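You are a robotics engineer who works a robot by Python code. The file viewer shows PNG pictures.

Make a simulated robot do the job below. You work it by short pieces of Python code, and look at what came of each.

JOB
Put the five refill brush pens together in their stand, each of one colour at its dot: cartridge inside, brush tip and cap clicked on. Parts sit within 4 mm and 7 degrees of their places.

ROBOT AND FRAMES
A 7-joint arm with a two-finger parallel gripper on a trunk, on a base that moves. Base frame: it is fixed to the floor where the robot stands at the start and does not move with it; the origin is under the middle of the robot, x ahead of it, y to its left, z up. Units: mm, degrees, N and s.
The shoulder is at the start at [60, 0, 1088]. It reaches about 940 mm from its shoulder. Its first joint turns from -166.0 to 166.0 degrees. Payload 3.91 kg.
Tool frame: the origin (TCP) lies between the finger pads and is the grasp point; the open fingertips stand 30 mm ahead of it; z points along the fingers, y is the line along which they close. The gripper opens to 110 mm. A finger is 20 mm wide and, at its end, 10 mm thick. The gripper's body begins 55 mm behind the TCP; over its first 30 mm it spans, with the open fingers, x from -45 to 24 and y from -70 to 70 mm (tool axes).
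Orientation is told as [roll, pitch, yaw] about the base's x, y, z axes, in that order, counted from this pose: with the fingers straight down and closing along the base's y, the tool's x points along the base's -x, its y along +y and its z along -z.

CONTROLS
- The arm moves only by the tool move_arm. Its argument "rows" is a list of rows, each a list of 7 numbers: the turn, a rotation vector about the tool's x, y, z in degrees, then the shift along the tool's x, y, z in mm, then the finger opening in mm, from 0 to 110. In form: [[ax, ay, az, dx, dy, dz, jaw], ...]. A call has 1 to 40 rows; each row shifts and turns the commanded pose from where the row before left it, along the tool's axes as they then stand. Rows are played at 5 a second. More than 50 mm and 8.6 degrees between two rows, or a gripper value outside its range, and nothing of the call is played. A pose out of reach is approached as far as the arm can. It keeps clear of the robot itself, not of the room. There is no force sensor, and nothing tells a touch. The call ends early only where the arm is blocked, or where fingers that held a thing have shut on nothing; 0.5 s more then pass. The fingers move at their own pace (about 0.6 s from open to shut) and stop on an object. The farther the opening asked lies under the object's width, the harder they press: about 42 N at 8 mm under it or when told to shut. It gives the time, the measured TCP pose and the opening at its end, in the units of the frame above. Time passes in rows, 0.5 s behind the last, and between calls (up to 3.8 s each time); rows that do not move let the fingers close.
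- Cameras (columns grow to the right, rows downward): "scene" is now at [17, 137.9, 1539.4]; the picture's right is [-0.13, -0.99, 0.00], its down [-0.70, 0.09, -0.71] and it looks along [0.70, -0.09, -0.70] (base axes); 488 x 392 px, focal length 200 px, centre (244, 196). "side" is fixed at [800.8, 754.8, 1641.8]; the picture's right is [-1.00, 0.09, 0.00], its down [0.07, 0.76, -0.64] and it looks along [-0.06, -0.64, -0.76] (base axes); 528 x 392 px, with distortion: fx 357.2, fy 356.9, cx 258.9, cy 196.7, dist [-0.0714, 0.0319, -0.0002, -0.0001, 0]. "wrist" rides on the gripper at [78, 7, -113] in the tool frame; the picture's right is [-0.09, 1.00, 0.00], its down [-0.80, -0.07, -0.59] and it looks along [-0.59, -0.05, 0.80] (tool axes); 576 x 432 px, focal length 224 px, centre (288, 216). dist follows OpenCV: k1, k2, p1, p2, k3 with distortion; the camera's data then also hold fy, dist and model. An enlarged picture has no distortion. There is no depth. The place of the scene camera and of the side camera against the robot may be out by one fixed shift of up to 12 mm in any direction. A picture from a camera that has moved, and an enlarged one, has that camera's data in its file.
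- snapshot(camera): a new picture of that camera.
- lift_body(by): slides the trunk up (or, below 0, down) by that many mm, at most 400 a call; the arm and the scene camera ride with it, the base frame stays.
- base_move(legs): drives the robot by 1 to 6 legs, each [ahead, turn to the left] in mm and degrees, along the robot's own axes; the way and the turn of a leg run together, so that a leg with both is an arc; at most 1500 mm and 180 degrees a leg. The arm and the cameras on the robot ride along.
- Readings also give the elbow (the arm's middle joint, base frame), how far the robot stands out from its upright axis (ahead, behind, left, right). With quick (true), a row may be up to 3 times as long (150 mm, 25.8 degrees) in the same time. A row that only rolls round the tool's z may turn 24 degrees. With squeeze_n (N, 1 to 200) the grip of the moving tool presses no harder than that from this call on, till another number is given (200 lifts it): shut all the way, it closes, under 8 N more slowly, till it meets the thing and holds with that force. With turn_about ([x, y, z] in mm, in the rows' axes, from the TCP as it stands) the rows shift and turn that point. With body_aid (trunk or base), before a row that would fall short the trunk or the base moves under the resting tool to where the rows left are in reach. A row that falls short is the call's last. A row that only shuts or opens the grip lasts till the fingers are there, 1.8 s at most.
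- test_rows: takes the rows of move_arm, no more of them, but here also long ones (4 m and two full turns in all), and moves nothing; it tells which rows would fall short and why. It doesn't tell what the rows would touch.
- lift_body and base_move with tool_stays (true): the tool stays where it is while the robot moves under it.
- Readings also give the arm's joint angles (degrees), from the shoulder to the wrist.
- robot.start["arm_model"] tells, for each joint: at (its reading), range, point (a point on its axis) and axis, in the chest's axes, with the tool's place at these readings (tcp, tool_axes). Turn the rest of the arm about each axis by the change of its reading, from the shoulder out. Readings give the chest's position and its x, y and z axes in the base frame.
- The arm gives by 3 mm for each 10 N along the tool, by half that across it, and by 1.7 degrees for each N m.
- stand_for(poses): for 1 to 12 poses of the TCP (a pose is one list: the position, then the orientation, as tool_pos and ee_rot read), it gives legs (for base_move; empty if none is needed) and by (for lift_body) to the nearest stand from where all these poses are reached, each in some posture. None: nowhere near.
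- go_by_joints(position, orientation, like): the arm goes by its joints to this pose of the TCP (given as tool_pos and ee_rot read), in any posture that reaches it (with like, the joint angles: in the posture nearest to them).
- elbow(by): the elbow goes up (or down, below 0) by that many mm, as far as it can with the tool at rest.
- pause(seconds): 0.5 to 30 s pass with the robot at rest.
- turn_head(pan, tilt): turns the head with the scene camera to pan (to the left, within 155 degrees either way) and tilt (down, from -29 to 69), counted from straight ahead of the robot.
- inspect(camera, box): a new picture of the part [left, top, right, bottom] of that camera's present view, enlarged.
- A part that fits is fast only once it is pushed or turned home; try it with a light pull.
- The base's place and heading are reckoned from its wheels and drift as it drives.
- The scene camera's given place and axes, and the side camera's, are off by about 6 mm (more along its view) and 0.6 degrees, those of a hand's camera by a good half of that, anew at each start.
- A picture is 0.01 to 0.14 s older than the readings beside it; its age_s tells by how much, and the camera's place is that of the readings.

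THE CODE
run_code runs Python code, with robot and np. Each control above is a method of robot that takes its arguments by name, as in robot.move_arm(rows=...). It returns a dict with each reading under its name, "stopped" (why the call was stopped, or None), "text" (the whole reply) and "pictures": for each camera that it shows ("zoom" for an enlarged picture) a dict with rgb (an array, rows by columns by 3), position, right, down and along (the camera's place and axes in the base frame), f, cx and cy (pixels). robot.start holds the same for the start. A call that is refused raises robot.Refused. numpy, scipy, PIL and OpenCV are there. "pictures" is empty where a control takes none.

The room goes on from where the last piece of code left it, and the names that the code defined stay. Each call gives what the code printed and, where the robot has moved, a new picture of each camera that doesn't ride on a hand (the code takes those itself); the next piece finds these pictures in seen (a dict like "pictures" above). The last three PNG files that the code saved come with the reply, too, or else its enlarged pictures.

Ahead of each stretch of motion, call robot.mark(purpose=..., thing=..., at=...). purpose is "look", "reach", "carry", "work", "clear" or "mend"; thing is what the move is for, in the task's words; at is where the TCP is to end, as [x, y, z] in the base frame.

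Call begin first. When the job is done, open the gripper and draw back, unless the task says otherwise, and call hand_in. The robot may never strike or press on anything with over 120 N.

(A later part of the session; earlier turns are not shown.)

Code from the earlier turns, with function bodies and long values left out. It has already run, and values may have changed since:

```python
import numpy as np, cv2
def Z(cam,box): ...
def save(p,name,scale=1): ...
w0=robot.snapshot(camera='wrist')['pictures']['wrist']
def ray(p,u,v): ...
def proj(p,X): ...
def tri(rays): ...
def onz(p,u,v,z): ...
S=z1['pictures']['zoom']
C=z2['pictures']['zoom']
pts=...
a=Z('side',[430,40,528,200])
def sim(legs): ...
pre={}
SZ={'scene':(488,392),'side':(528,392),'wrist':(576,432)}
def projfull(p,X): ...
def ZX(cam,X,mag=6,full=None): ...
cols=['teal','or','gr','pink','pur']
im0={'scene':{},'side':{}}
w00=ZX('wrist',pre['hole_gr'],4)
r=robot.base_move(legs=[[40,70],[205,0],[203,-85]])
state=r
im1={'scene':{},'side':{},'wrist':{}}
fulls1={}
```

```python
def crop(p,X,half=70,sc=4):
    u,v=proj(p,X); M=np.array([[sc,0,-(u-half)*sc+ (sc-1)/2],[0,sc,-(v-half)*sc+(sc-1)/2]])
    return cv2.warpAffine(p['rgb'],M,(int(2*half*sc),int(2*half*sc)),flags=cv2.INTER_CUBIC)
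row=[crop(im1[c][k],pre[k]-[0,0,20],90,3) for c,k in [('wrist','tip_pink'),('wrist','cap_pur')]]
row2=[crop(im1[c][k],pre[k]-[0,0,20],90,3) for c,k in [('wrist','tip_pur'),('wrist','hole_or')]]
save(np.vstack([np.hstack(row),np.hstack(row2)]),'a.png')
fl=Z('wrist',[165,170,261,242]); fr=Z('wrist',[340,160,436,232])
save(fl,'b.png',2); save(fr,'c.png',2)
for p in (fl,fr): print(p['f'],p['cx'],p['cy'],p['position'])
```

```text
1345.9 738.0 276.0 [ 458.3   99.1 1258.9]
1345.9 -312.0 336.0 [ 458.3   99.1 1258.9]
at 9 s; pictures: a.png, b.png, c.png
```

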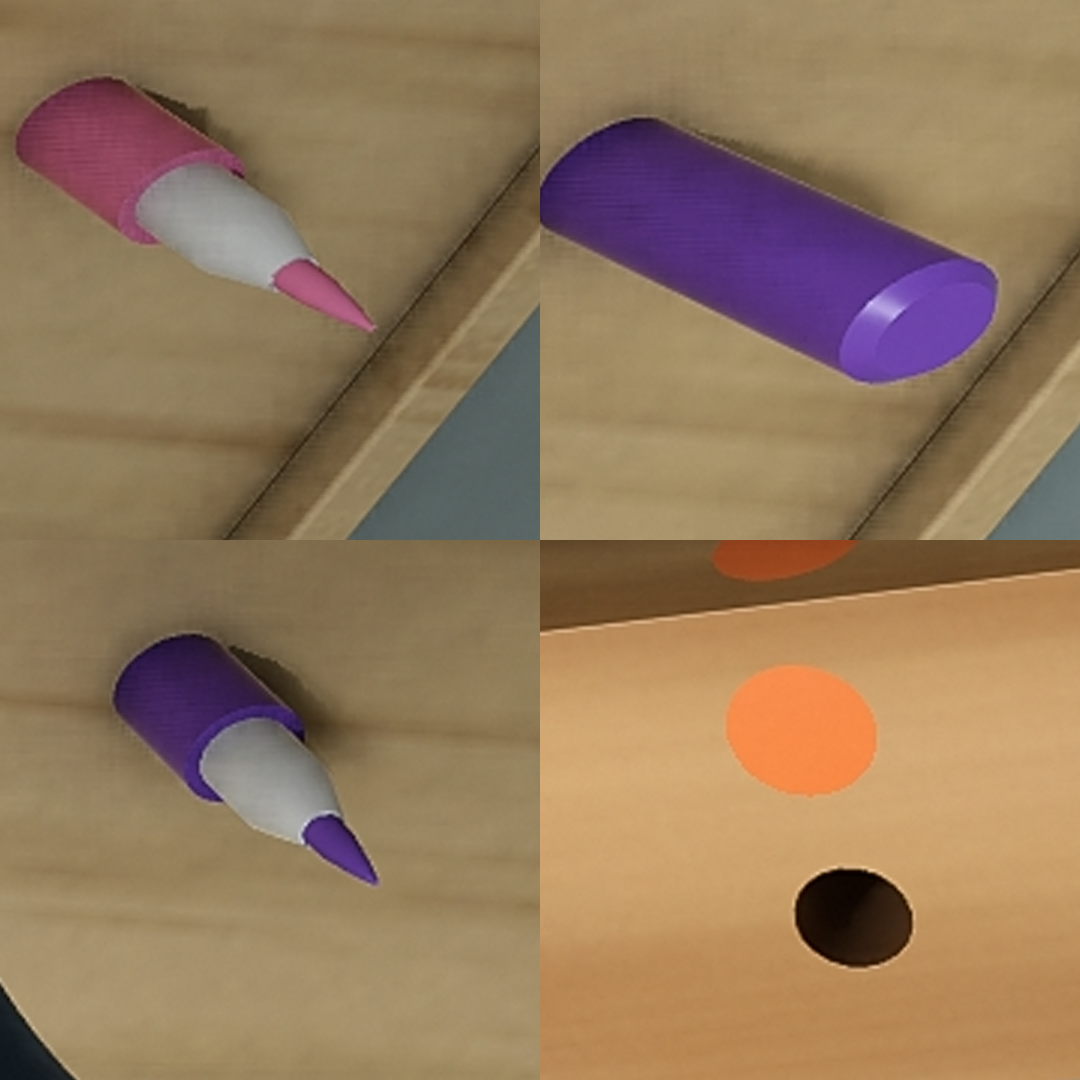

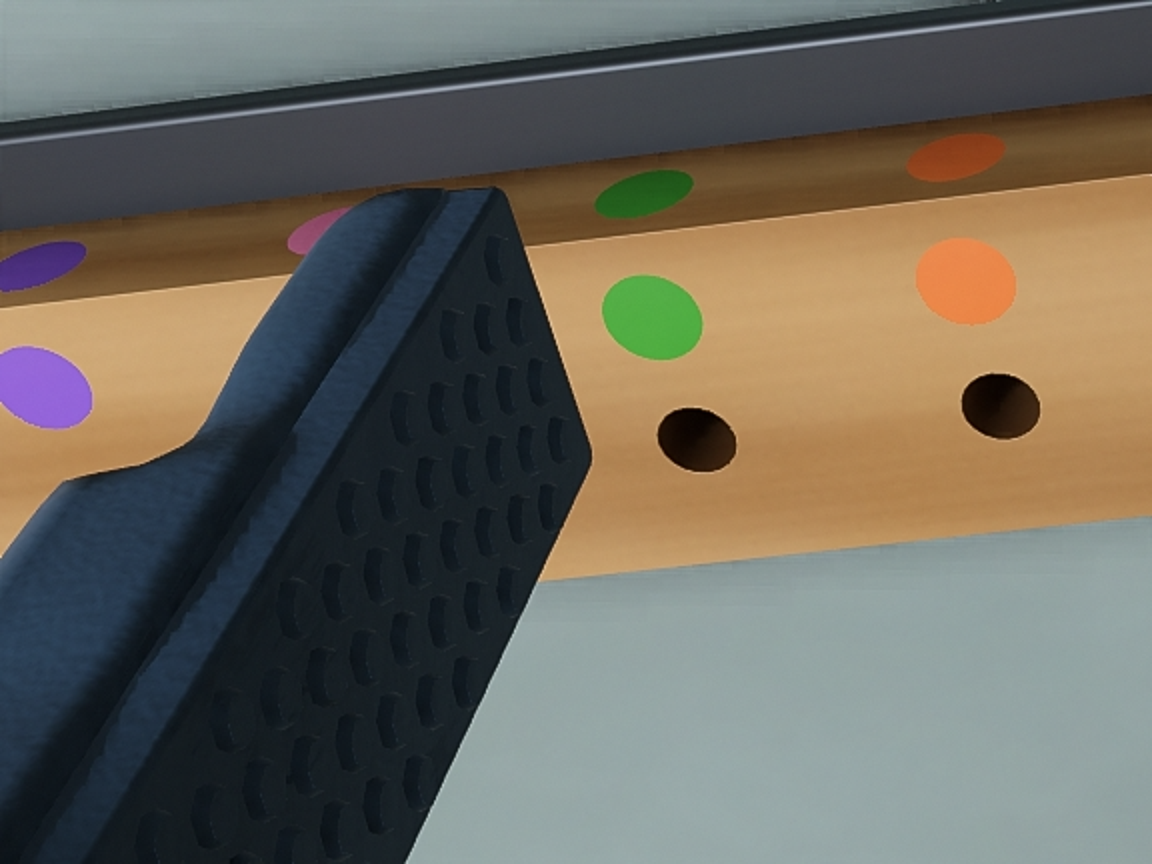

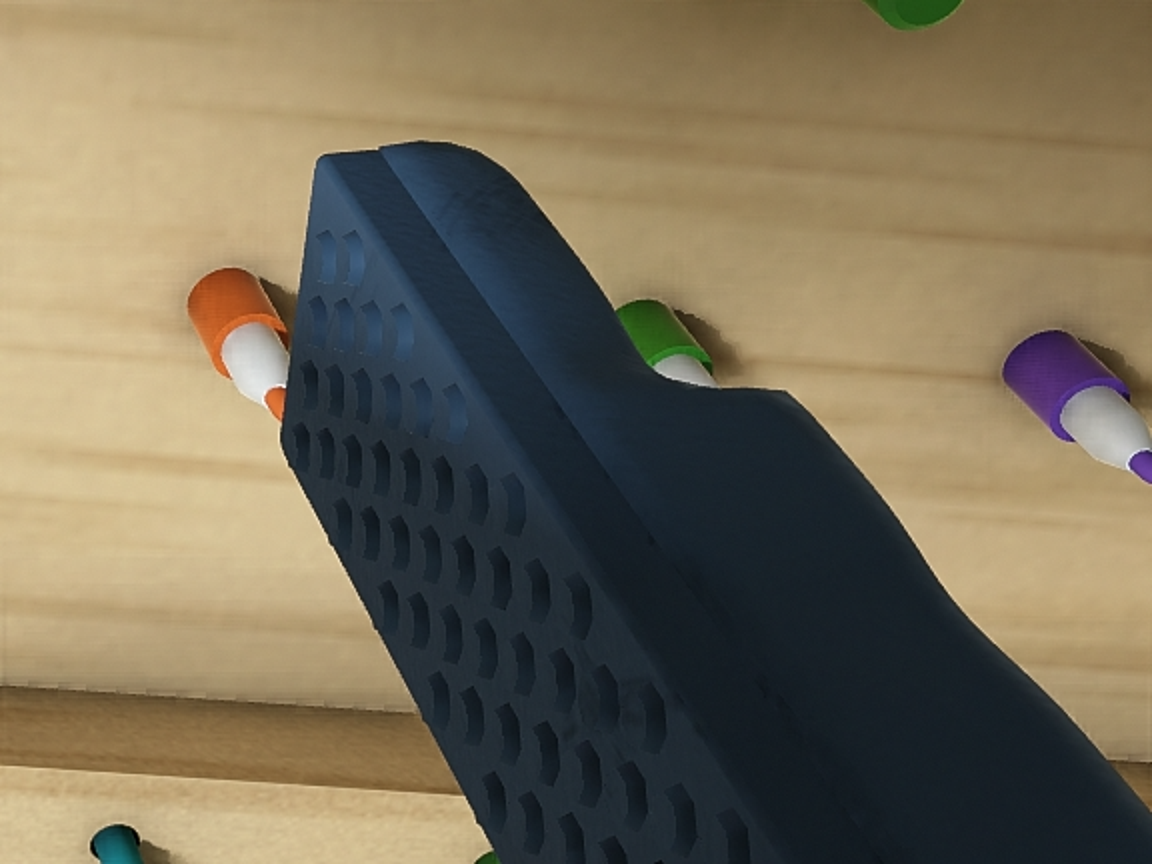

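```python
from scipy.spatial.transform import Rotation as Rot
from scipy.optimize import least_squares
from scipy.ndimage import map_coordinates, gaussian_filter, gaussian_filter1d
np.set_printoptions(precision=2,suppress=True,linewidth=170)
def camR(p):
    M=np.stack([p['right'],p['down'],p['along']],1); U,_,Vt=np.linalg.svd(M); return U@Vt
def pj(p,cam,X):
    R,t=cam; d=(np.asarray(X)-t)@R
    return np.stack([p['cx']+p['f']*d[...,0]/d[...,2],p['cy']+p['f']*d[...,1]/d[...,2]],-1)
def ry(p,cam,u,v):
    R,t=cam; d=R@np.array([(u-p['cx'])/p['f'],(v-p['cy'])/p['f'],1]); return t,d/np.linalg.norm(d)
D=dict(bR=7.4,bri=4.6,bw1=10,bw2=22,bL=92,cR=4.0,cL=97,tR=7.0,tH=18,twR=5.2,twH=28,tnR=3.0,tnH=36,tL=46,kR=7.5,kL=40,kc=2,kr=5.7,hR=8.0,dR=10,bhR=8.5,chR=5)
# profiles: origin at the top for bar/car, at the bottom for tip/cap.  (r,h,circle is an edge)
def prof(kind,D,free=False):
    if kind=='bar':
        L=D['bL'] if free else 50
        return [(D['bR'],-L,free),(D['bR'],-D['bw2'],1),(D['bR'],-D['bw1'],1),(D['bR'],0,1),(D['bri'],0,1)]
    if kind=='car':
        L=D['cL'] if free else 62
        return [(D['cR'],-L,free),(D['cR'],-1,0),(D['cR']-0.7,0,2)]
    if kind=='tip': return [(D['tR'],0,1),(D['tR'],D['tH'],2),(D['twR'],D['tH'],1),(D['twR'],D['twH'],0),(D['tnR'],D['tnH'],0),(D['tnR']-.4,D['tnH'],1),(1.9,D['tnH']+4.5,0),(0.45,D['tL'],2)]
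    if kind=='cap': return [(D['kR'],0,1),(D['kR'],D['kL']-D['kc'],2),(D['kr'],D['kL'],2)]
    if kind=='hole': return [(D['hR'],0,1)]
    if kind=='dot': return [(D['dR'],0,1)]
def basis(ax):
    ax=ax/np.linalg.norm(ax); e1=np.cross([0,1.,0],ax); e1/=np.linalg.norm(e1); return e1,np.cross(ax,e1),ax
UP=np.array([0,0,1.])
def pts3(pr,P,ax,S):
    pr=np.array(pr,float); i=S[:,0].astype(int); j=np.minimum(i+1,len(pr)-1); s=S[:,1]
    r=pr[i,0]*(1-s)+pr[j,0]*s; h=pr[i,1]*(1-s)+pr[j,1]*s; e1,e2,a=basis(ax)
    return P+h[:,None]*a+(r*np.cos(S[:,2]))[:,None]*e1+(r*np.sin(S[:,2]))[:,None]*e2
def inside(pr,P,ax,Q,eps):
    pr=np.array(pr,float)
    if len(pr)<2: return np.zeros(Q.shape[:-1],bool)
    a=ax/np.linalg.norm(ax); d=Q-P; h=d@a; r=np.linalg.norm(d-h[...,None]*a,axis=-1)
    Rr=np.interp(h,pr[:,1]+np.arange(len(pr))*1e-6,pr[:,0])
    return (h>pr[0,1]+eps)&(h<pr[-1,1]-eps)&(r<Rr-eps)
def samples(pr,P,ax,p,cam,occ=None,step=1.5):
    e1,e2,a=basis(ax); C=cam[1]; S=[];typ=[]
    for i,(r,h,e) in enumerate(pr):
        if e:
            n=max(8,int(2*np.pi*r/step*1.4))
            for ph in np.arange(n)*2*np.pi/n: S.append((i,0,ph)); typ.append(int(e))
        if i+1<len(pr):
            r2,h2,_=pr[i+1]
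            if h2-h>2.5:
                d=C-(P+h*a); k=(r2-r)/(h2-h); rho=np.hypot(d@e1,d@e2); c=(r+k*(d@a))/rho
                if abs(c)<0.95:
                    n=max(2,int((h2-h)/step))
                    for sg in (1,-1):
                        for s in (np.arange(n)+.5)/n: S.append((i,s,np.arctan2(d@e2,d@e1)+sg*np.arccos(c))); typ.append(0)
    S=np.array(S);typ=np.array(typ); X=pts3(pr,P,ax,S)
    v=C-X; v/=np.linalg.norm(v,axis=1)[:,None]
    ts=np.r_[np.arange(.2,5,.2),np.arange(5,70,1.)]
    ok=~inside(pr,P,ax,X[:,None]+v[:,None]*ts[:,None],0.04).any(1)
    back=inside(pr,P,ax,X[:,None]-v[:,None]*ts[:,None],0.04).any(1)
    ok&=~((typ==2)&back)
    if occ is not None: ok&=~occ(X,v)
    S2=S.copy(); S2[typ==0,1]+=.01; S2[typ>0,2]+=.01
    uv=pj(p,cam,X); t=pj(p,cam,pts3(pr,P,ax,S2))-uv; t/=np.linalg.norm(t,axis=1)[:,None]+1e-12
    n=np.stack([-t[:,1],t[:,0]],1)
    cen=pj(p,cam,P+((X-P)@a)[:,None]*a); n*=np.sign(((uv-cen)*n).sum(1)+1e-9)[:,None]
    H,W=p['rgb'].shape[:2]; ok&=(uv[:,0]>4)&(uv[:,0]<W-4)&(uv[:,1]>4)&(uv[:,1]<H-4)
    return S[ok],uv[ok],n[ok]
def feat(p):
    if 'F' not in p:
        I=p['rgb'].astype(np.float32); Y=I@np.array([.3,.59,.11],np.float32)
        F=np.stack([Y,(I[...,0]-Y)*1.2,(I[...,2]-Y)*1.0],-1)
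        p['F']=cv2.GaussianBlur(F,(0,0),0.7)
    return p['F']
def samp(F,uv):
    sh=uv.shape[:-1]; c=[uv[...,1].ravel()-.5,uv[...,0].ravel()-.5]
    return np.stack([map_coordinates(F[...,k],c,order=1,mode='nearest') for k in range(3)],-1).reshape(*sh,3)
def edges(p,uv,n,L=3,thr=4):
    F=feat(p); ts=np.arange(-L-.5,L+.51,.25); t=np.stack([n[:,1],-n[:,0]],1)
    V=sum(samp(F,uv[:,None]+n[:,None]*ts[:,None]+t[:,None]*o) for o in (-1,0,1))/3
    G=np.linalg.norm(V[:,4:]-V[:,:-4],axis=-1); tt=ts[2:-2]; G=gaussian_filter1d(G,1.5,axis=1,mode='nearest')
    k=np.argmax(G*np.exp(-.5*(tt/(L*1.2))**2),1); ii=np.arange(len(k))
    for _ in range(6):
        kk=np.clip(k,1,len(tt)-2); k=kk+np.argmax(np.stack([G[ii,kk-1],G[ii,kk],G[ii,kk+1]],1),1)-1
    ok=(k>0)&(k<len(tt)-1); k=np.clip(k,1,len(tt)-2); a,b,c=G[ii,k-1],G[ii,k],G[ii,k+1]
    off=tt[k]+.25*np.clip(.5*(a-c)/(a-2*b+c-1e-9),-1,1)
    return uv+n*off[:,None], ok&(b>thr), b
def shiftsearch(p,uv,n,rng=30):
    F=feat(p); gx=cv2.Sobel(F,cv2.CV_32F,1,0)/8; gy=cv2.Sobel(F,cv2.CV_32F,0,1)/8; H,W=F.shape[:2]
    o=np.arange(-rng,rng+1); sc=np.zeros((len(o),len(o)))
    for (u,v),nn in zip(uv,n):
        ys=np.clip(int(v)+o,0,H-1)[:,None]; xs=np.clip(int(u)+o,0,W-1)[None]
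        sc+=np.minimum(np.linalg.norm(gx[ys,xs]*nn[0]+gy[ys,xs]*nn[1],axis=-1),20)
    sc=gaussian_filter(sc,.7); j,i=np.unravel_index(sc.argmax(),sc.shape)
    return np.array([o[i],o[j]],float), sc.max()/max(1,len(uv))
def overlay(p,uvs,cen,half=60,sc=3,cols_=((255,0,0),(0,255,0),(0,255,255),(255,255,0))):
    u,v=cen; M=np.array([[sc,0,-(u-half-.5)*sc-.5],[0,sc,-(v-half-.5)*sc-.5]])
    im=cv2.warpAffine(p['rgb'],M,(int(round(2*half*sc)),int(round(2*half*sc))),flags=cv2.INTER_CUBIC)
    for uv,c in zip(uvs,cols_):
        for a,b in uv: cv2.circle(im,(int(((a-u+half)*sc-.5)*16),int(((b-v+half)*sc-.5)*16)),14,c,-1,cv2.LINE_AA,4)
    return im
def sheet(ims,n):
    ims=list(ims)
    while len(ims)%n: ims.append(np.zeros_like(ims[0]))
    return np.vstack([np.hstack(ims[i:i+n]) for i in range(0,len(ims),n)])
P0={}
for k,X in pre.items():
    kd=k.split('_')[0]; P0[k]=X-[0,0,{'tip':46,'cap':40}.get(kd,0)]
for c in cols: P0['dot_'+c]=P0['hole_'+c]+np.array([-.973,.23,0])*28
views={'sc0':im0['scene'],'side':im0['side'],'sc1':im1['scene'],
 'w1':{k:v for k,v in im1['wrist'].items() if k[:3]=='cap' or k in('tip_pur','tip_teal','tip_pink','hole_teal','hole_or','hole_gr','car_pur')},
 'w0':{k:w00 for k in('hole_pur','hole_pink','hole_gr')}}
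coarse=[];ims=[]
for vn,dd in views.items():
    for k,p in dd.items():
        kd=k.split('_')[0]; cam=(camR(p),p['position'])
        S_,uv,n=samples(prof(kd,D),P0[k],UP,p,cam)
        if kd=='hole':
            _,uv2,n2=samples(prof('dot',D),P0['dot_'+k[5:]],UP,p,cam); uv=np.r_[uv,uv2]; n=np.r_[n,n2]
        sh,sc=shiftsearch(p,uv,n,35)
        coarse.append((vn,k,p,pj(p,cam,P0[k])+sh))
        ims.append(overlay(p,[uv+sh],uv.mean(0)+sh,60,1.2))
        print(vn,k,sh,round(sc,1),end=' | ')
save(sheet(ims,10),'a.png')
```

```text
sc0 bar_pur [ 3. -7.] 15.4 | sc0 bar_teal [ 3. -7.] 15.8 | sc0 bar_or [ 2. -7.] 17.1 | sc0 bar_pink [ 2. -6.] 15.7 | sc0 bar_gr [ 3. -7.] 14.9 | sc0 car_pur [ 4. -6.] 19.2 | sc0 car_or [ 3. -6.] 18.8 | sc0 car_pink [ 3. -5.] 17.9 | sc0 car_gr [ 3. -5.] 18.8 | sc0 car_teal [ 3. -7.] 19.7 | sc0 tip_pink [ 6. -2.] 14.4 | sc0 tip_teal [ 4. -3.] 17.5 | sc0 tip_pur [ 3. -3.] 17.6 | sc0 tip_gr [ 3. -3.] 16.6 | sc0 tip_or [ 3. -4.] 16.9 | sc0 cap_pur [ 6. -4.] 17.4 | sc0 cap_teal [ 6. -5.] 18.5 | sc0 cap_or [ 5. -6.] 17.0 | sc0 cap_gr [ 4. -5.] 17.0 | sc0 cap_pink [ 4. -7.] 16.3 | sc0 hole_teal [ 5. -5.] 17.3 | sc0 hole_or [ 4. -5.] 14.0 | sc0 hole_gr [ 4. -5.] 15.8 | sc0 hole_pink [ 4. -5.] 15.2 | sc0 hole_pur [ 4. -5.] 16.7 | side bar_pur [ 5. 13.] 13.5 | side bar_teal [ 2. 14.] 14.2 | side bar_or [ 6. 11.] 13.1 | side bar_pink [ 6. 12.] 12.2 | side bar_gr [ 4. 10.] 13.7 | side car_pur [ 6. 14.] 19.6 | side car_or [ 5. 12.] 18.8 | side car_pink [ 7. 16.] 17.8 | side car_gr [ 4. 12.] 18.8 | side car_teal [5. 9.] 19.5 | side tip_pink [ 9. 16.] 13.4 | side tip_teal [ 8. 19.] 15.8 | side tip_pur [ 8. 18.] 15.7 | side tip_gr [ 6. 18.] 14.7 | side tip_or [ 7. 14.] 15.4 | side cap_pur [ 9. 16.] 13.1 | side cap_teal [ 8. 13.] 14.3 | side cap_or [ 9. 10.] 14.7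 | side cap_gr [ 8. 12.] 15.0 | side cap_pink [7. 9.] 14.2 | side hole_teal [5. 8.] 15.0 | side hole_or [4. 9.] 11.7 | side hole_gr [4. 8.] 14.4 | side hole_pink [4. 7.] 13.7 | side hole_pur [3. 8.] 16.1 | sc1 bar_pur [-4.  0.] 15.9 | sc1 bar_teal [-4.  0.] 16.1 | sc1 bar_or [-3. -1.] 17.2 | sc1 bar_pink [-4. -1.] 16.0 | sc1 bar_gr [-3. -2.] 15.4 | sc1 car_pur [-2.  2.] 19.5 | sc1 car_or [-2.  2.] 18.5 | sc1 car_pink [-2.  2.] 17.7 | sc1 car_gr [-2.  1.] 19.1 | sc1 car_teal [-1. -2.] 19.8 | sc1 tip_pink [1. 7.] 14.9 | sc1 tip_teal [-1.  6.] 17.0 | sc1 tip_pur [-1.  5.] 16.7 | sc1 tip_gr [-1.  4.] 16.1 | sc1 tip_or [-1.  2.] 16.3 | sc1 cap_pur [1. 6.] 17.4 | sc1 cap_teal [2. 4.] 16.2 | sc1 cap_or [2. 2.] 9.0 | sc1 cap_gr [1. 2.] 9.4 | sc1 cap_pink [2. 0.] 11.2 | sc1 hole_teal [ 0. -2.] 16.7 | sc1 hole_or [-1. -3.] 12.8 | sc1 hole_gr [-1. -3.] 15.0 | sc1 hole_pink [-2. -4.] 14.2 | sc1 hole_pur [-3. -4.] 16.1 | w1 car_pur [  3. -10.] 16.8 | w1 tip_pink [-12. -12.] 12.0 | w1 tip_teal [ -2. -10.] 15.9 | w1 tip_pur [ 3. -7.] 15.6 | w1 cap_pur [-15.  -7.] 13.6 | w1 cap_teal [-12.  -3.] 13.1 | w1 cap_or [-2.  1.] 8.0 | w1 cap_gr [2. 2.] 6.7 | w1 cap_pink [6. 8.] 9.8 | w1 hole_teal [21.  7.] 8.7 | w1 hole_or [21.  8.] 7.6 | w1 hole_gr [29.  9.] 8.2 | w0 hole_pur [  9. -24.] 14.3 | w0 hole_pink [4. 7.] 11.9 | w0 hole_gr [3. 8.] 14.1 |
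at 9 s; pictures: a.png
```

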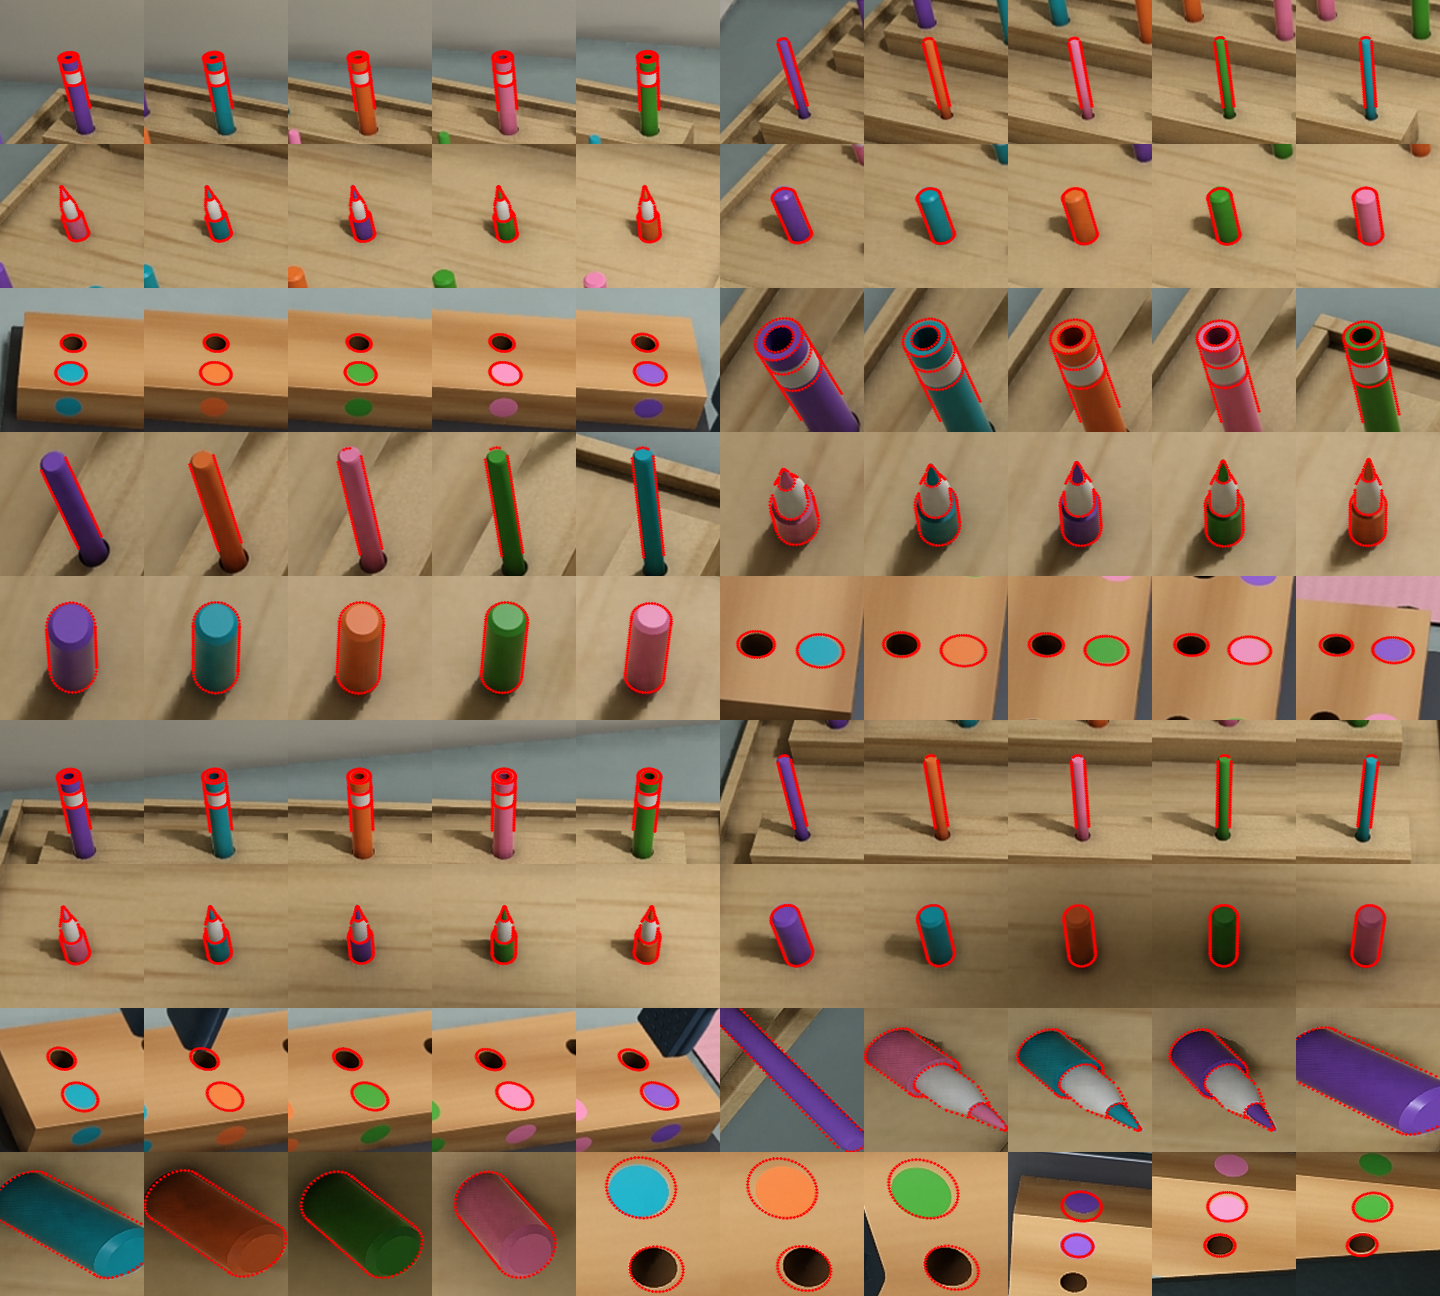

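```python
R0=np.diag([-1.,1,-1])
def Rrpy(r,p,y): return Rot.from_euler('xyz',[r,p,y],degrees=True).as_matrix()@R0
def rv(v): return Rot.from_rotvec(np.radians(v)).as_matrix()
cmdR=Rrpy(0,0,-14.77); cmdP=np.array([533.0,73.5,1147.6])
HE0=(Rrpy(0,0,0.05).T@camR(w0),np.array([77.8,7.0,-112.8]))
print(HE0[0],'\n',cmdR.T@camR(fulls1['wrist']))
D.update(bR=7.0,cR=3.8,hR=7.4,dR=9,kR=7.2,tR=6.8)
class BA:
    def __init__(s): s.v={}; s.pri={}; s.obs=[]; s.base={}; s.extra=[]
    def add(s,k,val,sig=None):
        s.v[k]=np.atleast_1d(np.array(val,float))
        if sig is not None: s.pri[k]=(s.v[k].copy(),np.broadcast_to(np.array(sig,float),s.v[k].shape))
    def he(s,v=None):
        v=v or s.v; return HE0[0]@rv(v['he'][:3]),HE0[1]+v['he'][3:]
    def tool(s,vn,v=None):
        v=v or s.v; R,t,w=s.base[vn]; e=v['c_'+vn]; return rv(e[:3])@R,t+e[3:]
    def cam(s,vn,v=None):
        v=v or s.v; R,t=s.tool(vn,v)
        if s.base[vn][2]:
            Rh,th=s.he(v); return R@Rh,t+R@th
        return R,t
    def dims(s,v=None):
        v=v or s.v; d=dict(D)
        for k in D:
            if 'D'+k in v: d[k]=v['D'+k][0]
        return d
    def part(s,k,v=None):
        v=v or s.v; kd=k.split('_')[0]; z=v['z'+{'tip':'tray','cap':'tray','dot':'hole'}.get(kd,kd)][0]
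        ax=np.r_[np.radians(v['a_'+k]),1] if 'a_'+k in v else UP
        return np.r_[v[k][:2],z],ax
    def deps(s,o):
        k=o['k'];kd=k.split('_')[0]; L={'bar':'b','car':'c','tip':'t','cap':'k','hole':'h','dot':'d'}[kd]
        return [q for q in s.v if q in('c_'+o['vn'],k,'a_'+k,'z'+{'tip':'tray','cap':'tray','dot':'hole'}.get(kd,kd),'bias_'+o['p']['cam']) or (q=='he' and s.base[o['vn']][2]) or q.startswith('D'+L)]
    def res(s,o,v):
        P,ax=s.part(o['k'],v); cam=s.cam(o['vn'],v)
        if 'uv0' in o: return (pj(o['p'],cam,P)-o['uv0'])/1.5
        X=pts3(prof(o['k'].split('_')[0],s.dims(v)),P,ax,o['S'])
        return (((pj(o['p'],cam,X)-o['e'])*o['n']).sum(1)+v['bias_'+o['p']['cam']])/o['sig']
    def solve(s,it=4):
        idx={};n=0
        for k,x in s.v.items(): idx[k]=np.arange(n,n+len(x)); n+=len(x)
        for _ in range(it):
            H=np.eye(n)*1e-6; g=np.zeros(n)
            terms=[((lambda v,o=o:s.res(o,v)),s.deps(o),True) for o in s.obs]+[(f,d,False) for f,d in s.extra]
            for f,dp,rob in terms:
                r=f(s.v); J=[]
                for k in dp:
                    for i in range(len(s.v[k])):
                        s.v[k][i]+=1e-4; J.append((f(s.v)-r)/1e-4); s.v[k][i]-=1e-4
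                J=np.array(J).T; w=1/(1+(r/.7)**2) if rob else np.ones(len(r)); ii=np.concatenate([idx[k] for k in dp])
                H[np.ix_(ii,ii)]+=J.T@(J*w[:,None]); g[ii]+=J.T@(r*w)
            for k,(m,sg) in s.pri.items(): H[idx[k],idx[k]]+=1/sg**2; g[idx[k]]+=(s.v[k]-m)/sg**2
            dx=-np.linalg.solve(H,g)
            for k in s.v: s.v[k]+=dx[idx[k]]
        Cv=np.sqrt(np.diag(np.linalg.inv(H))); s.sd={k:Cv[idx[k]] for k in s.v}
    def measure(s,items,L):
        s.obs=[]; d=s.dims()
        for it in items:
            vn,k,p=it[:3]; occ=it[3] if len(it)>3 else None
            P,ax=s.part(k); S_,uv,n=samples(prof(k.split('_')[0],d),P,ax,p,s.cam(vn),occ)
            if len(S_)<6: continue
            scl=p['f']/((P-s.cam(vn)[1])@s.cam(vn)[0][:,2])
            e,ok,_=edges(p,uv,n,L*max(1,scl/3))
            if ok.sum()>5: s.obs.append(dict(vn=vn,k=k,p=p,S=S_[ok],e=e[ok],n=n[ok],sig=0.7*max(1,scl/4)))
ba=BA()
for vn,p in (('sc0',im0['scene']['bar_or']),('side',im0['side']['bar_or']),('sc1',im1['scene']['bar_or'])):
    ba.base[vn]=(camR(p),np.array(p['position']),False); ba.add('c_'+vn,np.zeros(6),[.7,.7,1.5,15,15,10])
ba.base['w1']=(cmdR.copy(),cmdP.copy(),True); ba.add('c_w1',np.zeros(6),[.1,.1,.1,.5,.5,.5])
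ba.add('he',np.zeros(6),[.35,.35,.35,3,3,3])
for c in SZ: ba.add('bias_'+c,0,.2)
for k,X in P0.items():
    ba.add(k,X[:2],50)
    if k[:3] in('bar','car'): ba.add('a_'+k,[0,0],1.5)
for k,z in dict(bar=908,car=913,tray=818,hole=849.5).items(): ba.add('z'+k,z,30)
for k in 'bR bri bw1 bw2 cR tR tH twR twH tnR tnH tL kR kL kr hR dR'.split(): ba.add('D'+k,D[k],1)
ba.add('fing',[10,55,30],[1.5,.3,.3])
def fres(v):
    w,y,z=v['fing']; h=ba.he(v)
    return np.r_[(pj(fl,h,[[w,-y,z],[-w,-y,z]])-np.array([[499,186],[593,456]])/2).ravel(),(pj(fr,h,[[w,y,z],[-w,y,z]])-np.array([[317,154],[279.5,444]])/2).ravel()]/1.0
ba.extra.append((fres,['fing','he']))
ba.obs=[dict(vn=vn,k=k,p=p,uv0=uv) for vn,k,p,uv in coarse if vn!='w0']
ba.solve(8)
for c in cols: ba.v['dot_'+c]=ba.v['hole_'+c]+np.array([-.973,.23])*27.3
items=[(vn,k,p) for vn,k,p,_ in coarse if vn!='w0']; items+=[(vn,'dot_'+k[5:],p) for vn,k,p in items if k[0]=='h']
for L in (4,3,2,2): ba.measure(items,L); ba.solve(3)
for k in ba.v: print(k,ba.v[k],'+-',ba.sd[k])
print(fres(ba.v))
for vn in ba.base: print(vn,np.median(np.abs(np.concatenate([ba.res(o,ba.v)*o['sig'] for o in ba.obs if o['vn']==vn]))))
```

```text
[[-0.09 -0.8  -0.59]
 [ 1.   -0.07 -0.05]
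 [ 0.   -0.59  0.8 ]] 
 [[-0.09 -0.8  -0.59]
 [ 1.   -0.07 -0.05]
 [-0.   -0.59  0.8 ]]
c_sc0 [ -0.     0.28   0.72   7.51   3.49 -11.56] +- [0.02 0.04 0.13 3.25 1.35 2.18]
c_side [  0.09   0.11   0.71  -2.15  -2.81 -12.55] +- [0.02 0.03 0.13 2.99 4.81 2.84]
c_sc1 [  0.11   0.32   0.19   9.05   3.56 -10.81] +- [0.02 0.04 0.13 1.52 2.58 2.17]
c_w1 [ 0.05  0.03 -0.01 -0.02 -0.03  0.1 ] +- [0.09 0.1  0.1  0.5  0.5  0.5 ]
he [ 0.48  0.24 -0.03  1.63  0.57  3.06] +- [0.1  0.11 0.06 0.49 0.35 0.8 ]
bias_scene [-0.1] +- [0.03]
bias_side [-0.02] +- [0.05]
bias_wrist [0.12] +- [0.07]
bar_pur [1068.64  369.27] +- [4.55 2.33]
a_bar_pur [-0.14  0.22] +- [0.14 0.14]
bar_teal [1035.71  297.08] +- [4.3  1.87]
a_bar_teal [-0.15  0.28] +- [0.14 0.15]
bar_or [1002.61  224.91] +- [4.04 1.45]
a_bar_or [-0.11  0.38] +- [0.14 0.15]
bar_pink [969.61 152.66] +- [3.8  1.14]
a_bar_pink [-0.05  0.24] +- [0.15 0.16]
bar_gr [936.68  80.48] +- [3.56 1.03]
a_bar_gr [-0.09  0.26] +- [0.14 0.17]
car_pur [969.5  414.54] +- [3.86 2.52]
a_car_pur [-0.05 -0.05] +- [0.09 0.08]
car_or [936.59 342.18] +- [3.6  2.03]
a_car_or [ 0.03 -0.27] +- [0.12 0.15]
car_pink [903.4  270.02] +- [3.35 1.55]
a_car_pink [-0.02 -0.24] +- [0.12 0.15]
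car_gr [870.39 198.04] +- [3.09 1.14]
a_car_gr [-0.09  0.01] +- [0.12 0.15]
car_teal [837.31 125.74] +- [2.85 0.86]
a_car_teal [-0.11 -0.15] +- [0.12 0.15]
tip_pink [870.36 460.04] +- [3.2  2.76]
tip_teal [837.3  387.79] +- [2.93 2.25]
tip_pur [804.31 315.61] +- [2.67 1.74]
tip_gr [771.23 243.43] +- [2.41 1.26]
tip_or [738.29 171.25] +- [2.16 0.85]
cap_pur [793.62 495.04] +- [2.7  2.97]
cap_teal [760.65 422.87] +- [2.43 2.45]
cap_or [727.59 350.69] +- [2.16 1.93]
cap_gr [694.52 278.47] +- [1.9  1.43]
cap_pink [661.5 206.3] +- [1.65 0.96]
hole_teal [694.8  -14.42] +- [1.86 1.06]
hole_or [682.49 -70.59] +- [1.8  1.41]
hole_gr [ 670.1  -126.78] +- [1.74 1.78]
hole_pink [ 657.81 -182.88] +- [1.7  2.17]
hole_pur [ 645.5  -239.04] +- [1.68 2.57]
dot_teal [668.74  -8.8 ] +- [1.69 1.01]
dot_or [656.43 -65.  ] +- [1.62 1.36]
dot_gr [ 644.06 -121.23] +- [1.57 1.74]
dot_pink [ 631.71 -177.39] +- [1.54 2.13]
dot_pur [ 619.43 -233.55] +- [1.52 2.52]
zbar [900.53] +- [2.82]
zcar [906.01] +- [2.78]
ztray [808.84] +- [3.45]
zhole [841.01] +- [3.23]
DbR [6.86] +- [0.05]
Dbri [4.51] +- [0.04]
Dbw1 [8.12] +- [0.08]
Dbw2 [20.34] +- [0.16]
DcR [3.91] +- [0.03]
DtR [6.8] +- [0.05]
DtH [18.1] +- [0.15]
DtwR [5.2] +- [0.04]
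DtwH [27.46] +- [0.28]
DtnR [2.47] +- [0.04]
DtnH [35.83] +- [0.28]
DtL [46.99] +- [0.35]
DkR [7.08] +- [0.05]
DkL [42.9] +- [0.3]
Dkr [5.23] +- [0.1]
DhR [7.07] +- [0.05]
DdR [8.84] +- [0.06]
fing [ 9.55 55.15 29.93] +- [0.08 0.29 0.3 ]
[ 0.73 -0.07 -0.65  0.35 -0.04 -0.19 -0.07 -0.13]
sc0 0.1441579062810774
side 0.1371741824236826
sc1 0.14495257283508853
w1 0.16534369614862957
at 9 s; pictures: none, as the robot has not moved
```

```python
def pitchres(v): return np.array([(np.linalg.norm(v['cap_pur']-v['cap_pink'])-320)/.7])
ba.extra.append((pitchres,['cap_pur','cap_pink'])); ba.solve(4)
print({k:ba.v[k] for k in ba.v if k[0] in 'zD' or k in('he','fing','bar_pur','hole_pur','hole_teal')})
from scipy.spatial.transform import Slerp
cmdJ=110.
def plan(wps,acc=14.,start=None):
    """wps: dicts p,R,j (jaw at the end of the leg),v (mm per row on the leg),b (corner blend, mm)"""
    p0,Rs,j0=start or (cmdP,cmdR,cmdJ)
    Ps=[np.array(p0,float)]+[np.array(w['p'],float) for w in wps]; RR=[Rs];Js=[j0]
    for w in wps: RR.append(w.get('R',RR[-1])); Js.append(w.get('j',Js[-1]))
    n=len(wps); Ls=[np.linalg.norm(Ps[i+1]-Ps[i]) for i in range(n)]
    u=np.linspace(0,n,400*n+1); X=np.stack([np.interp(u,np.arange(n+1),[p[k] for p in Ps]) for k in range(3)],1)
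    for i in range(1,n):
        b=wps[i-1].get('b',0)
        if b>0:
            b1,b2=(b,b*2) if Ls[i]>Ls[i-1] else (b*2,b)
            a1=min(.5,b1/Ls[i-1]) if i>1 else min(1,b1/Ls[i-1]); a2=min(.5,b2/Ls[i]) if i<n-1 else min(1,b2/Ls[i])
            A=Ps[i]+(Ps[i-1]-Ps[i])*a1; B=Ps[i]+(Ps[i+1]-Ps[i])*a2; m=(u>=i-a1)&(u<=i+a2)
            t=np.interp(u[m],[i-a1,i,i+a2],[0,.5,1])[:,None]; X[m]=(1-t)**2*A+2*t*(1-t)*Ps[i]+t*t*B
    sl=Slerp(np.arange(n+1),Rot.from_matrix(np.array(RR))); Q=sl(u)
    ds=np.maximum(np.linalg.norm(np.diff(X,axis=0),axis=1),np.degrees((Q[:-1].inv()*Q[1:]).magnitude())*48/8.0)+1e-9
    vm=np.array([wps[min(n-1,int(x))].get('v',47) for x in u],float); vm[0]=vm[-1]=0
    for i in range(1,len(u)): vm[i]=min(vm[i],np.sqrt(vm[i-1]**2+2*acc*ds[i-1]))
    for i in range(len(u)-2,-1,-1): vm[i]=min(vm[i],np.sqrt(vm[i+1]**2+2*acc*ds[i]))
    T=np.r_[0,np.cumsum(2*ds/(vm[1:]+vm[:-1]))]; N=max(1,int(np.ceil(T[-1])))
    uu=np.clip(np.interp(np.arange(1,N+1)*T[-1]/N,T,u),0,n); uu[-1]=n
    return [(np.array([np.interp(x,u,X[:,k]) for k in range(3)]),sl(x).as_matrix(),float(Js[min(n,int(np.ceil(x-1e-9)))])) for x in uu]
def torows(poses):
    p,R=cmdP,cmdR; rows=[]
    for q,Q,j in poses:
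        rows.append([float(x) for x in np.r_[Rot.from_matrix(R.T@Q).as_rotvec(degrees=True),R.T@(q-p),j]]); p,R=q,Q
    return rows
log=[]
def run(poses,**kw):
    global cmdP,cmdR,cmdJ,state
    r=robot.move_arm(rows=torows(poses),**kw); state=r
    cmdP,cmdR,cmdJ=poses[-1][0].copy(),poses[-1][1].copy(),poses[-1][2]
    e=Rot.from_matrix(Rrpy(*r['ee_rot'])@cmdR.T).as_rotvec(degrees=True)
    log.append((cmdP.copy(),cmdR.copy(),{k:v for k,v in r.items() if k!='pictures'}))
    print('rows',len(poses),'t',r['clock'],'cmd',cmdP,'read-cmd',np.array(r['tool_pos'])-cmdP,e,'open',r['opening'],'stopped',r['stopped'],'chest z',r['chest position'][2])
    if r['stopped']: print(r['text'])
    return r
def toolat(X,R,zg): return np.asarray(X,float)-R[:,2]*zg
Rg=Rrpy(0,-20,0); print(Rg[:,2])
Pb,_=ba.part('bar_pur'); G=toolat(Pb-[0,0,15],Rg,16)
ps=plan([dict(p=G+[-15,-8,110],R=Rg,j=40,b=40),dict(p=G+[0,0,50])])
print(len(ps),G); print(robot.test_rows(rows=torows(ps+[(G,Rg,40)]))['text'])
```

```text
{'he': array([ 0.48,  0.24, -0.03,  1.62,  0.56,  3.09]), 'bar_pur': array([1073.  ,  371.19]), 'hole_teal': array([696.5 , -15.26]), 'hole_pur': array([ 646.85, -241.48]), 'zbar': array([897.93]), 'zcar': array([903.44]), 'ztray': array([805.6]), 'zhole': array([837.99]), 'DbR': array([6.9]), 'Dbri': array([4.54]), 'Dbw1': array([8.18]), 'Dbw2': array([20.48]), 'DcR': array([3.93]), 'DtR': array([6.84]), 'DtH': array([18.23]), 'DtwR': array([5.23]), 'DtwH': array([27.63]), 'DtnR': array([2.49]), 'DtnH': array([36.1]), 'DtL': array([47.31]), 'DkR': array([7.12]), 'DkL': array([43.19]), 'Dkr': array([5.28]), 'DhR': array([7.11]), 'DdR': array([8.9]), 'fing': array([ 9.55, 55.14, 29.94])}
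[ 0.34  0.   -0.94]
18 [1067.53  371.19  897.97]
every row is in reach
at 9 s; pictures: scene, side
```

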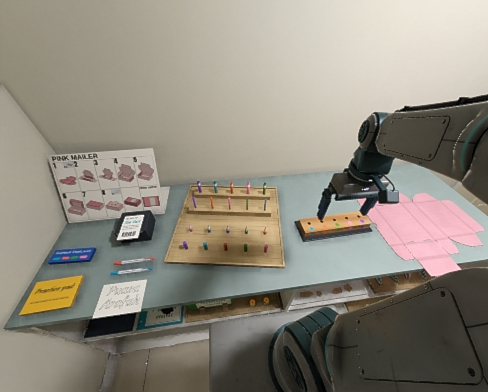

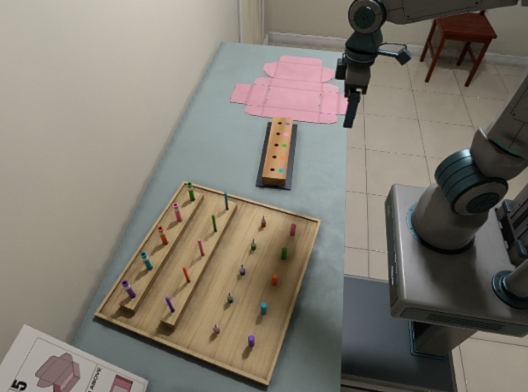

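```python
robot.mark(purpose='reach',thing='purple barrel',at=[float(x) for x in G])
r=run(ps); print(r['text']); print(list(r['pictures']))
wf=robot.snapshot(camera='wrist')['pictures']['wrist']; save(wf,'a.png',2)
print(wf['position'], cmdP+cmdR@HE0[1])
a=ZX('wrist',Pb-[0,0,15],4,wf); save(a,'b.png',2)
```

```text
rows 18 t 12.5 cmd [1067.53  371.19  947.97] read-cmd [ 0.67 -1.59  0.53] [-0.09  0.1  -0.13] open 39.7 stopped None chest z 1087.4
clock: 12.5
tool_pos: [1068.2, 369.6, 948.5]
ee_rot: [-0.1, -19.9, -0.1]
opening: 39.7
joint angles: [-28.6, 61.8, -17.7, 51.7, 16.9, 48.6, -0.9]
elbow: [656.7, 362.1, 1237.8]
joints allow a turn about the tool's z of: [190.0, -190.0]
trunk travel left (down, up): [-533.0, 77.0]
robot x, y, heading: [257.2, 307.8, -14.7]
stands out: [795.0, 255.0, 323.0, 258.0]
chest position: [255.4, 306.3, 1087.4]
chest axes: [[0.967, -0.255, -0.0001], [0.255, 0.967, -0.0003], [0.0002, 0.0003, 1.0]]
head pan, tilt: [-7.4, 44.7]
[]
[ 954.8  377.  1027.1] [ 955.84  378.19 1027.36]
at 12 s; pictures: scene, side, a.png, b.png
```

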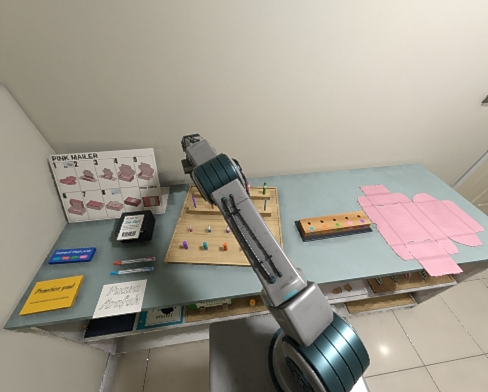

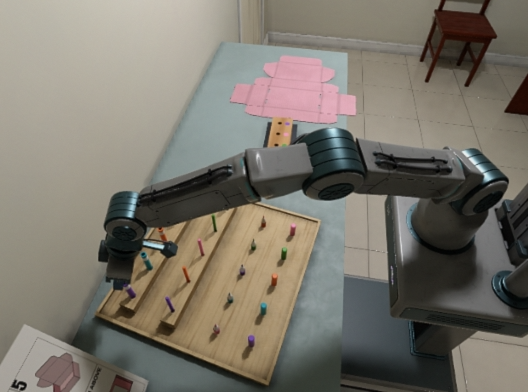

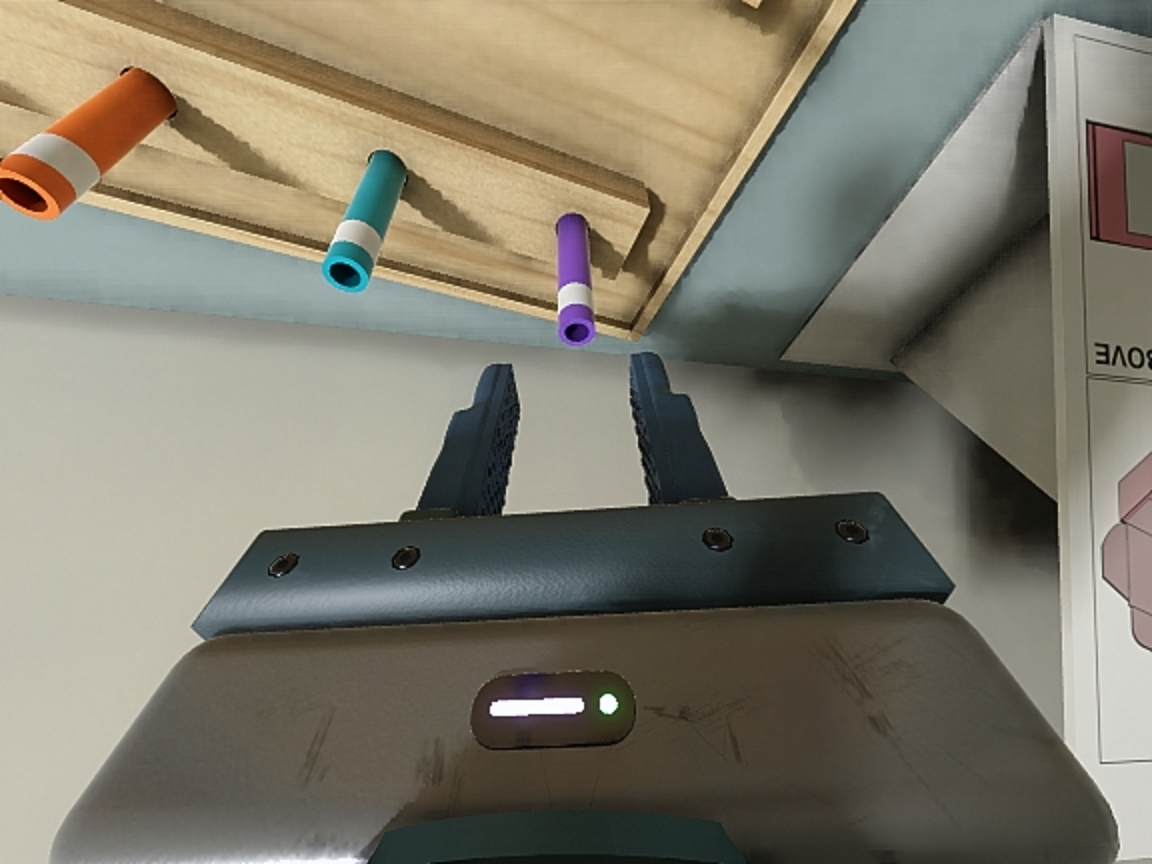

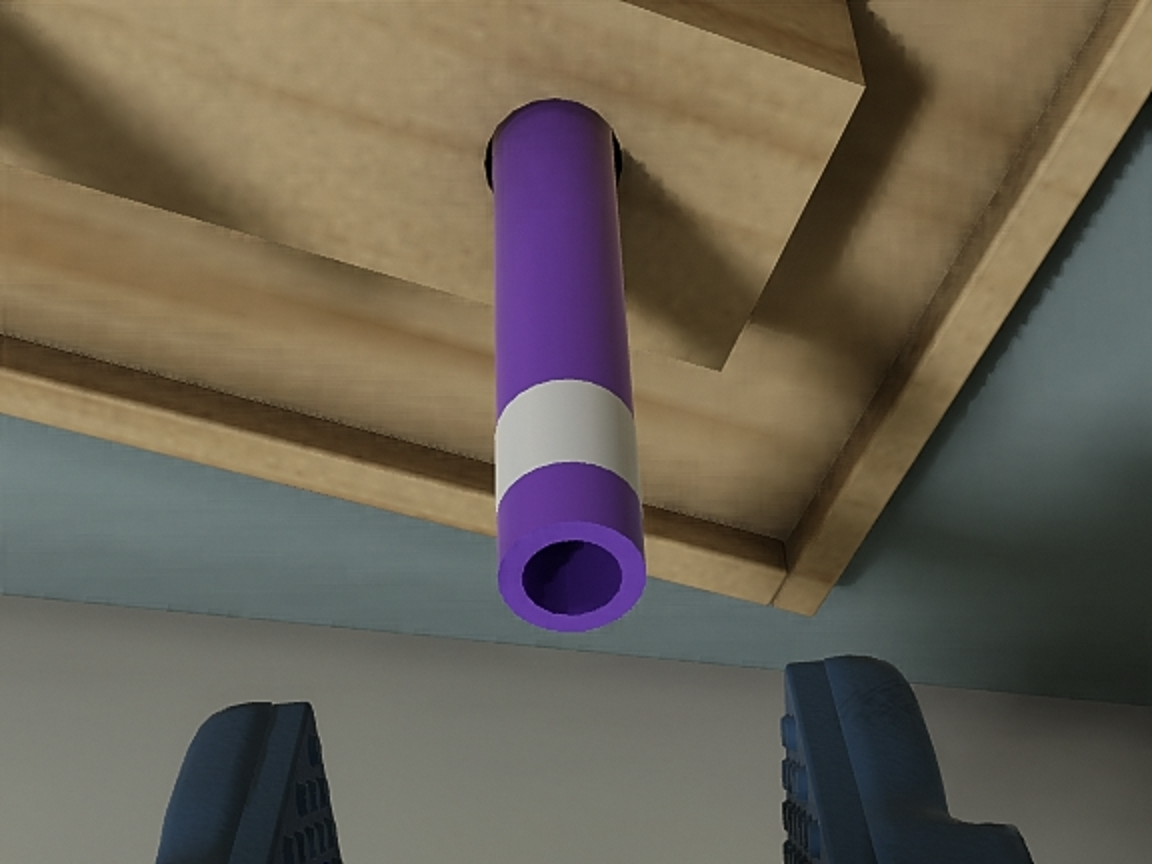

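```python
nview=1
def quiet():
    pass
def addview(keys,mag=4,occ=None,rng=25,full=True,init=None):
    global nview,items
    nview+=1; vn='w%d'%nview
    ba.base[vn]=(cmdR.copy(),cmdP.copy(),True); ba.add('c_'+vn,np.zeros(6),[.12,.12,.12,.8,.8,.8])
    if init is not None: ba.v['c_'+vn]=np.array(init,float)
    wf=robot.snapshot(camera='wrist')['pictures']['wrist']; new=[]; co=[]; d=ba.dims()
    for k in keys:
        kd=k.split('_')[0]; P,ax=ba.part(k); cen=P+[0,0,{'bar':-20,'car':-25,'tip':22,'cap':22}.get(kd,0)]
        u,v=projfull(wf,cen)
        if not(10<u<566 and 10<v<260): print('out',k); continue
        p=ZX('wrist',cen,mag,wf); S_,uv,n=samples(prof(kd,d),P,ax,p,ba.cam(vn),occ)
        if len(uv)<10: print('hidden',k); continue
        sh,sc=shiftsearch(p,uv,n,rng); print(k,sh,round(sc,1),end=' | ')
        co.append(dict(vn=vn,k=k,p=p,uv0=pj(p,ba.cam(vn),P)+sh)); new.append((vn,k,p,occ))
    old=list(ba.obs); ba.obs=old+co; ba.solve(4)
    for L in (4,2.5,1.5):
        ba.measure(new,L); ba.obs=old+ba.obs; ba.solve(3)
    items+=new
    print('\n',vn,'tool err',ba.v['c_'+vn],'med res',[round(float(np.median(np.abs(ba.res(o,ba.v)*o['sig']))),2) for o in ba.obs if o['vn']==vn])
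    return vn
def showview(vn,name='a.png',half=150,sc=1.6,n=3):
    ims=[]
    for o in ba.obs:
        if o['vn']==vn:
            P,ax=ba.part(o['k']); uv=pj(o['p'],ba.cam(vn),pts3(prof(o['k'].split('_')[0],ba.dims()),P,ax,o['S']))
            ims.append(overlay(o['p'],[uv,o['e']],uv.mean(0),half,sc))
    save(sheet(ims,n),name)
vn=addview(['bar_pur','bar_teal','bar_or'])
showview(vn)
print({k:ba.v[k] for k in ba.v if k[0] in 'zD' or k in('he','fing','bar_pur','a_bar_pur','hole_pur','hole_teal','c_w1')})
R_,t_=ba.tool(vn); print('barrel rel',ba.part('bar_pur')[0]-t_, 'wanted',Pb-cmdP)
f40=Z('wrist',[238,165,334,237]); save(f40,'b.png',2); print(f40['cx'],f40['cy'])
print(pj(f40,ba.he(),[[9.55,-20.1,30],[-9.55,-20.1,30],[9.55,20.1,30],[-9.55,20.1,30]])*2)
```

```text
bar_pur [14.  6.] 15.9 | bar_teal [18.  8.] 16.2 | bar_or [19. 19.] 8.6 | 
 w2 tool err [-0.08  0.1  -0.09 -0.54 -0.6  -0.52] med res [0.19, 0.25, 0.26]
{'c_w1': array([ 0.06, -0.04,  0.09,  0.19,  0.19,  0.28]), 'he': array([ 0.52,  0.21, -0.06,  1.67,  0.66,  2.68]), 'bar_pur': array([1073.71,  372.99]), 'a_bar_pur': array([-0.08,  0.05]), 'hole_teal': array([697.23, -14.87]), 'hole_pur': array([ 647.94, -241.61]), 'zbar': array([897.81]), 'zcar': array([903.37]), 'ztray': array([805.29]), 'zhole': array([837.75]), 'DbR': array([6.98]), 'Dbri': array([4.65]), 'Dbw1': array([8.16]), 'Dbw2': array([20.4]), 'DcR': array([3.98]), 'DtR': array([6.89]), 'DtH': array([18.27]), 'DtwR': array([5.28]), 'DtwH': array([27.64]), 'DtnR': array([2.55]), 'DtnH': array([36.21]), 'DtL': array([47.53]), 'DkR': array([7.17]), 'DkL': array([43.27]), 'Dkr': array([5.34]), 'DhR': array([7.17]), 'DdR': array([8.96]), 'fing': array([ 9.57, 55.26, 29.92])}
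barrel rel [  6.72   2.41 -49.64] wanted [  5.47   0.   -50.04]
300.0 306.0
[[220.09 198.02]
 [271.97 474.19]
 [916.56 143.  ]
 [921.84 426.17]]
at 12 s; pictures: a.png, b.png
```

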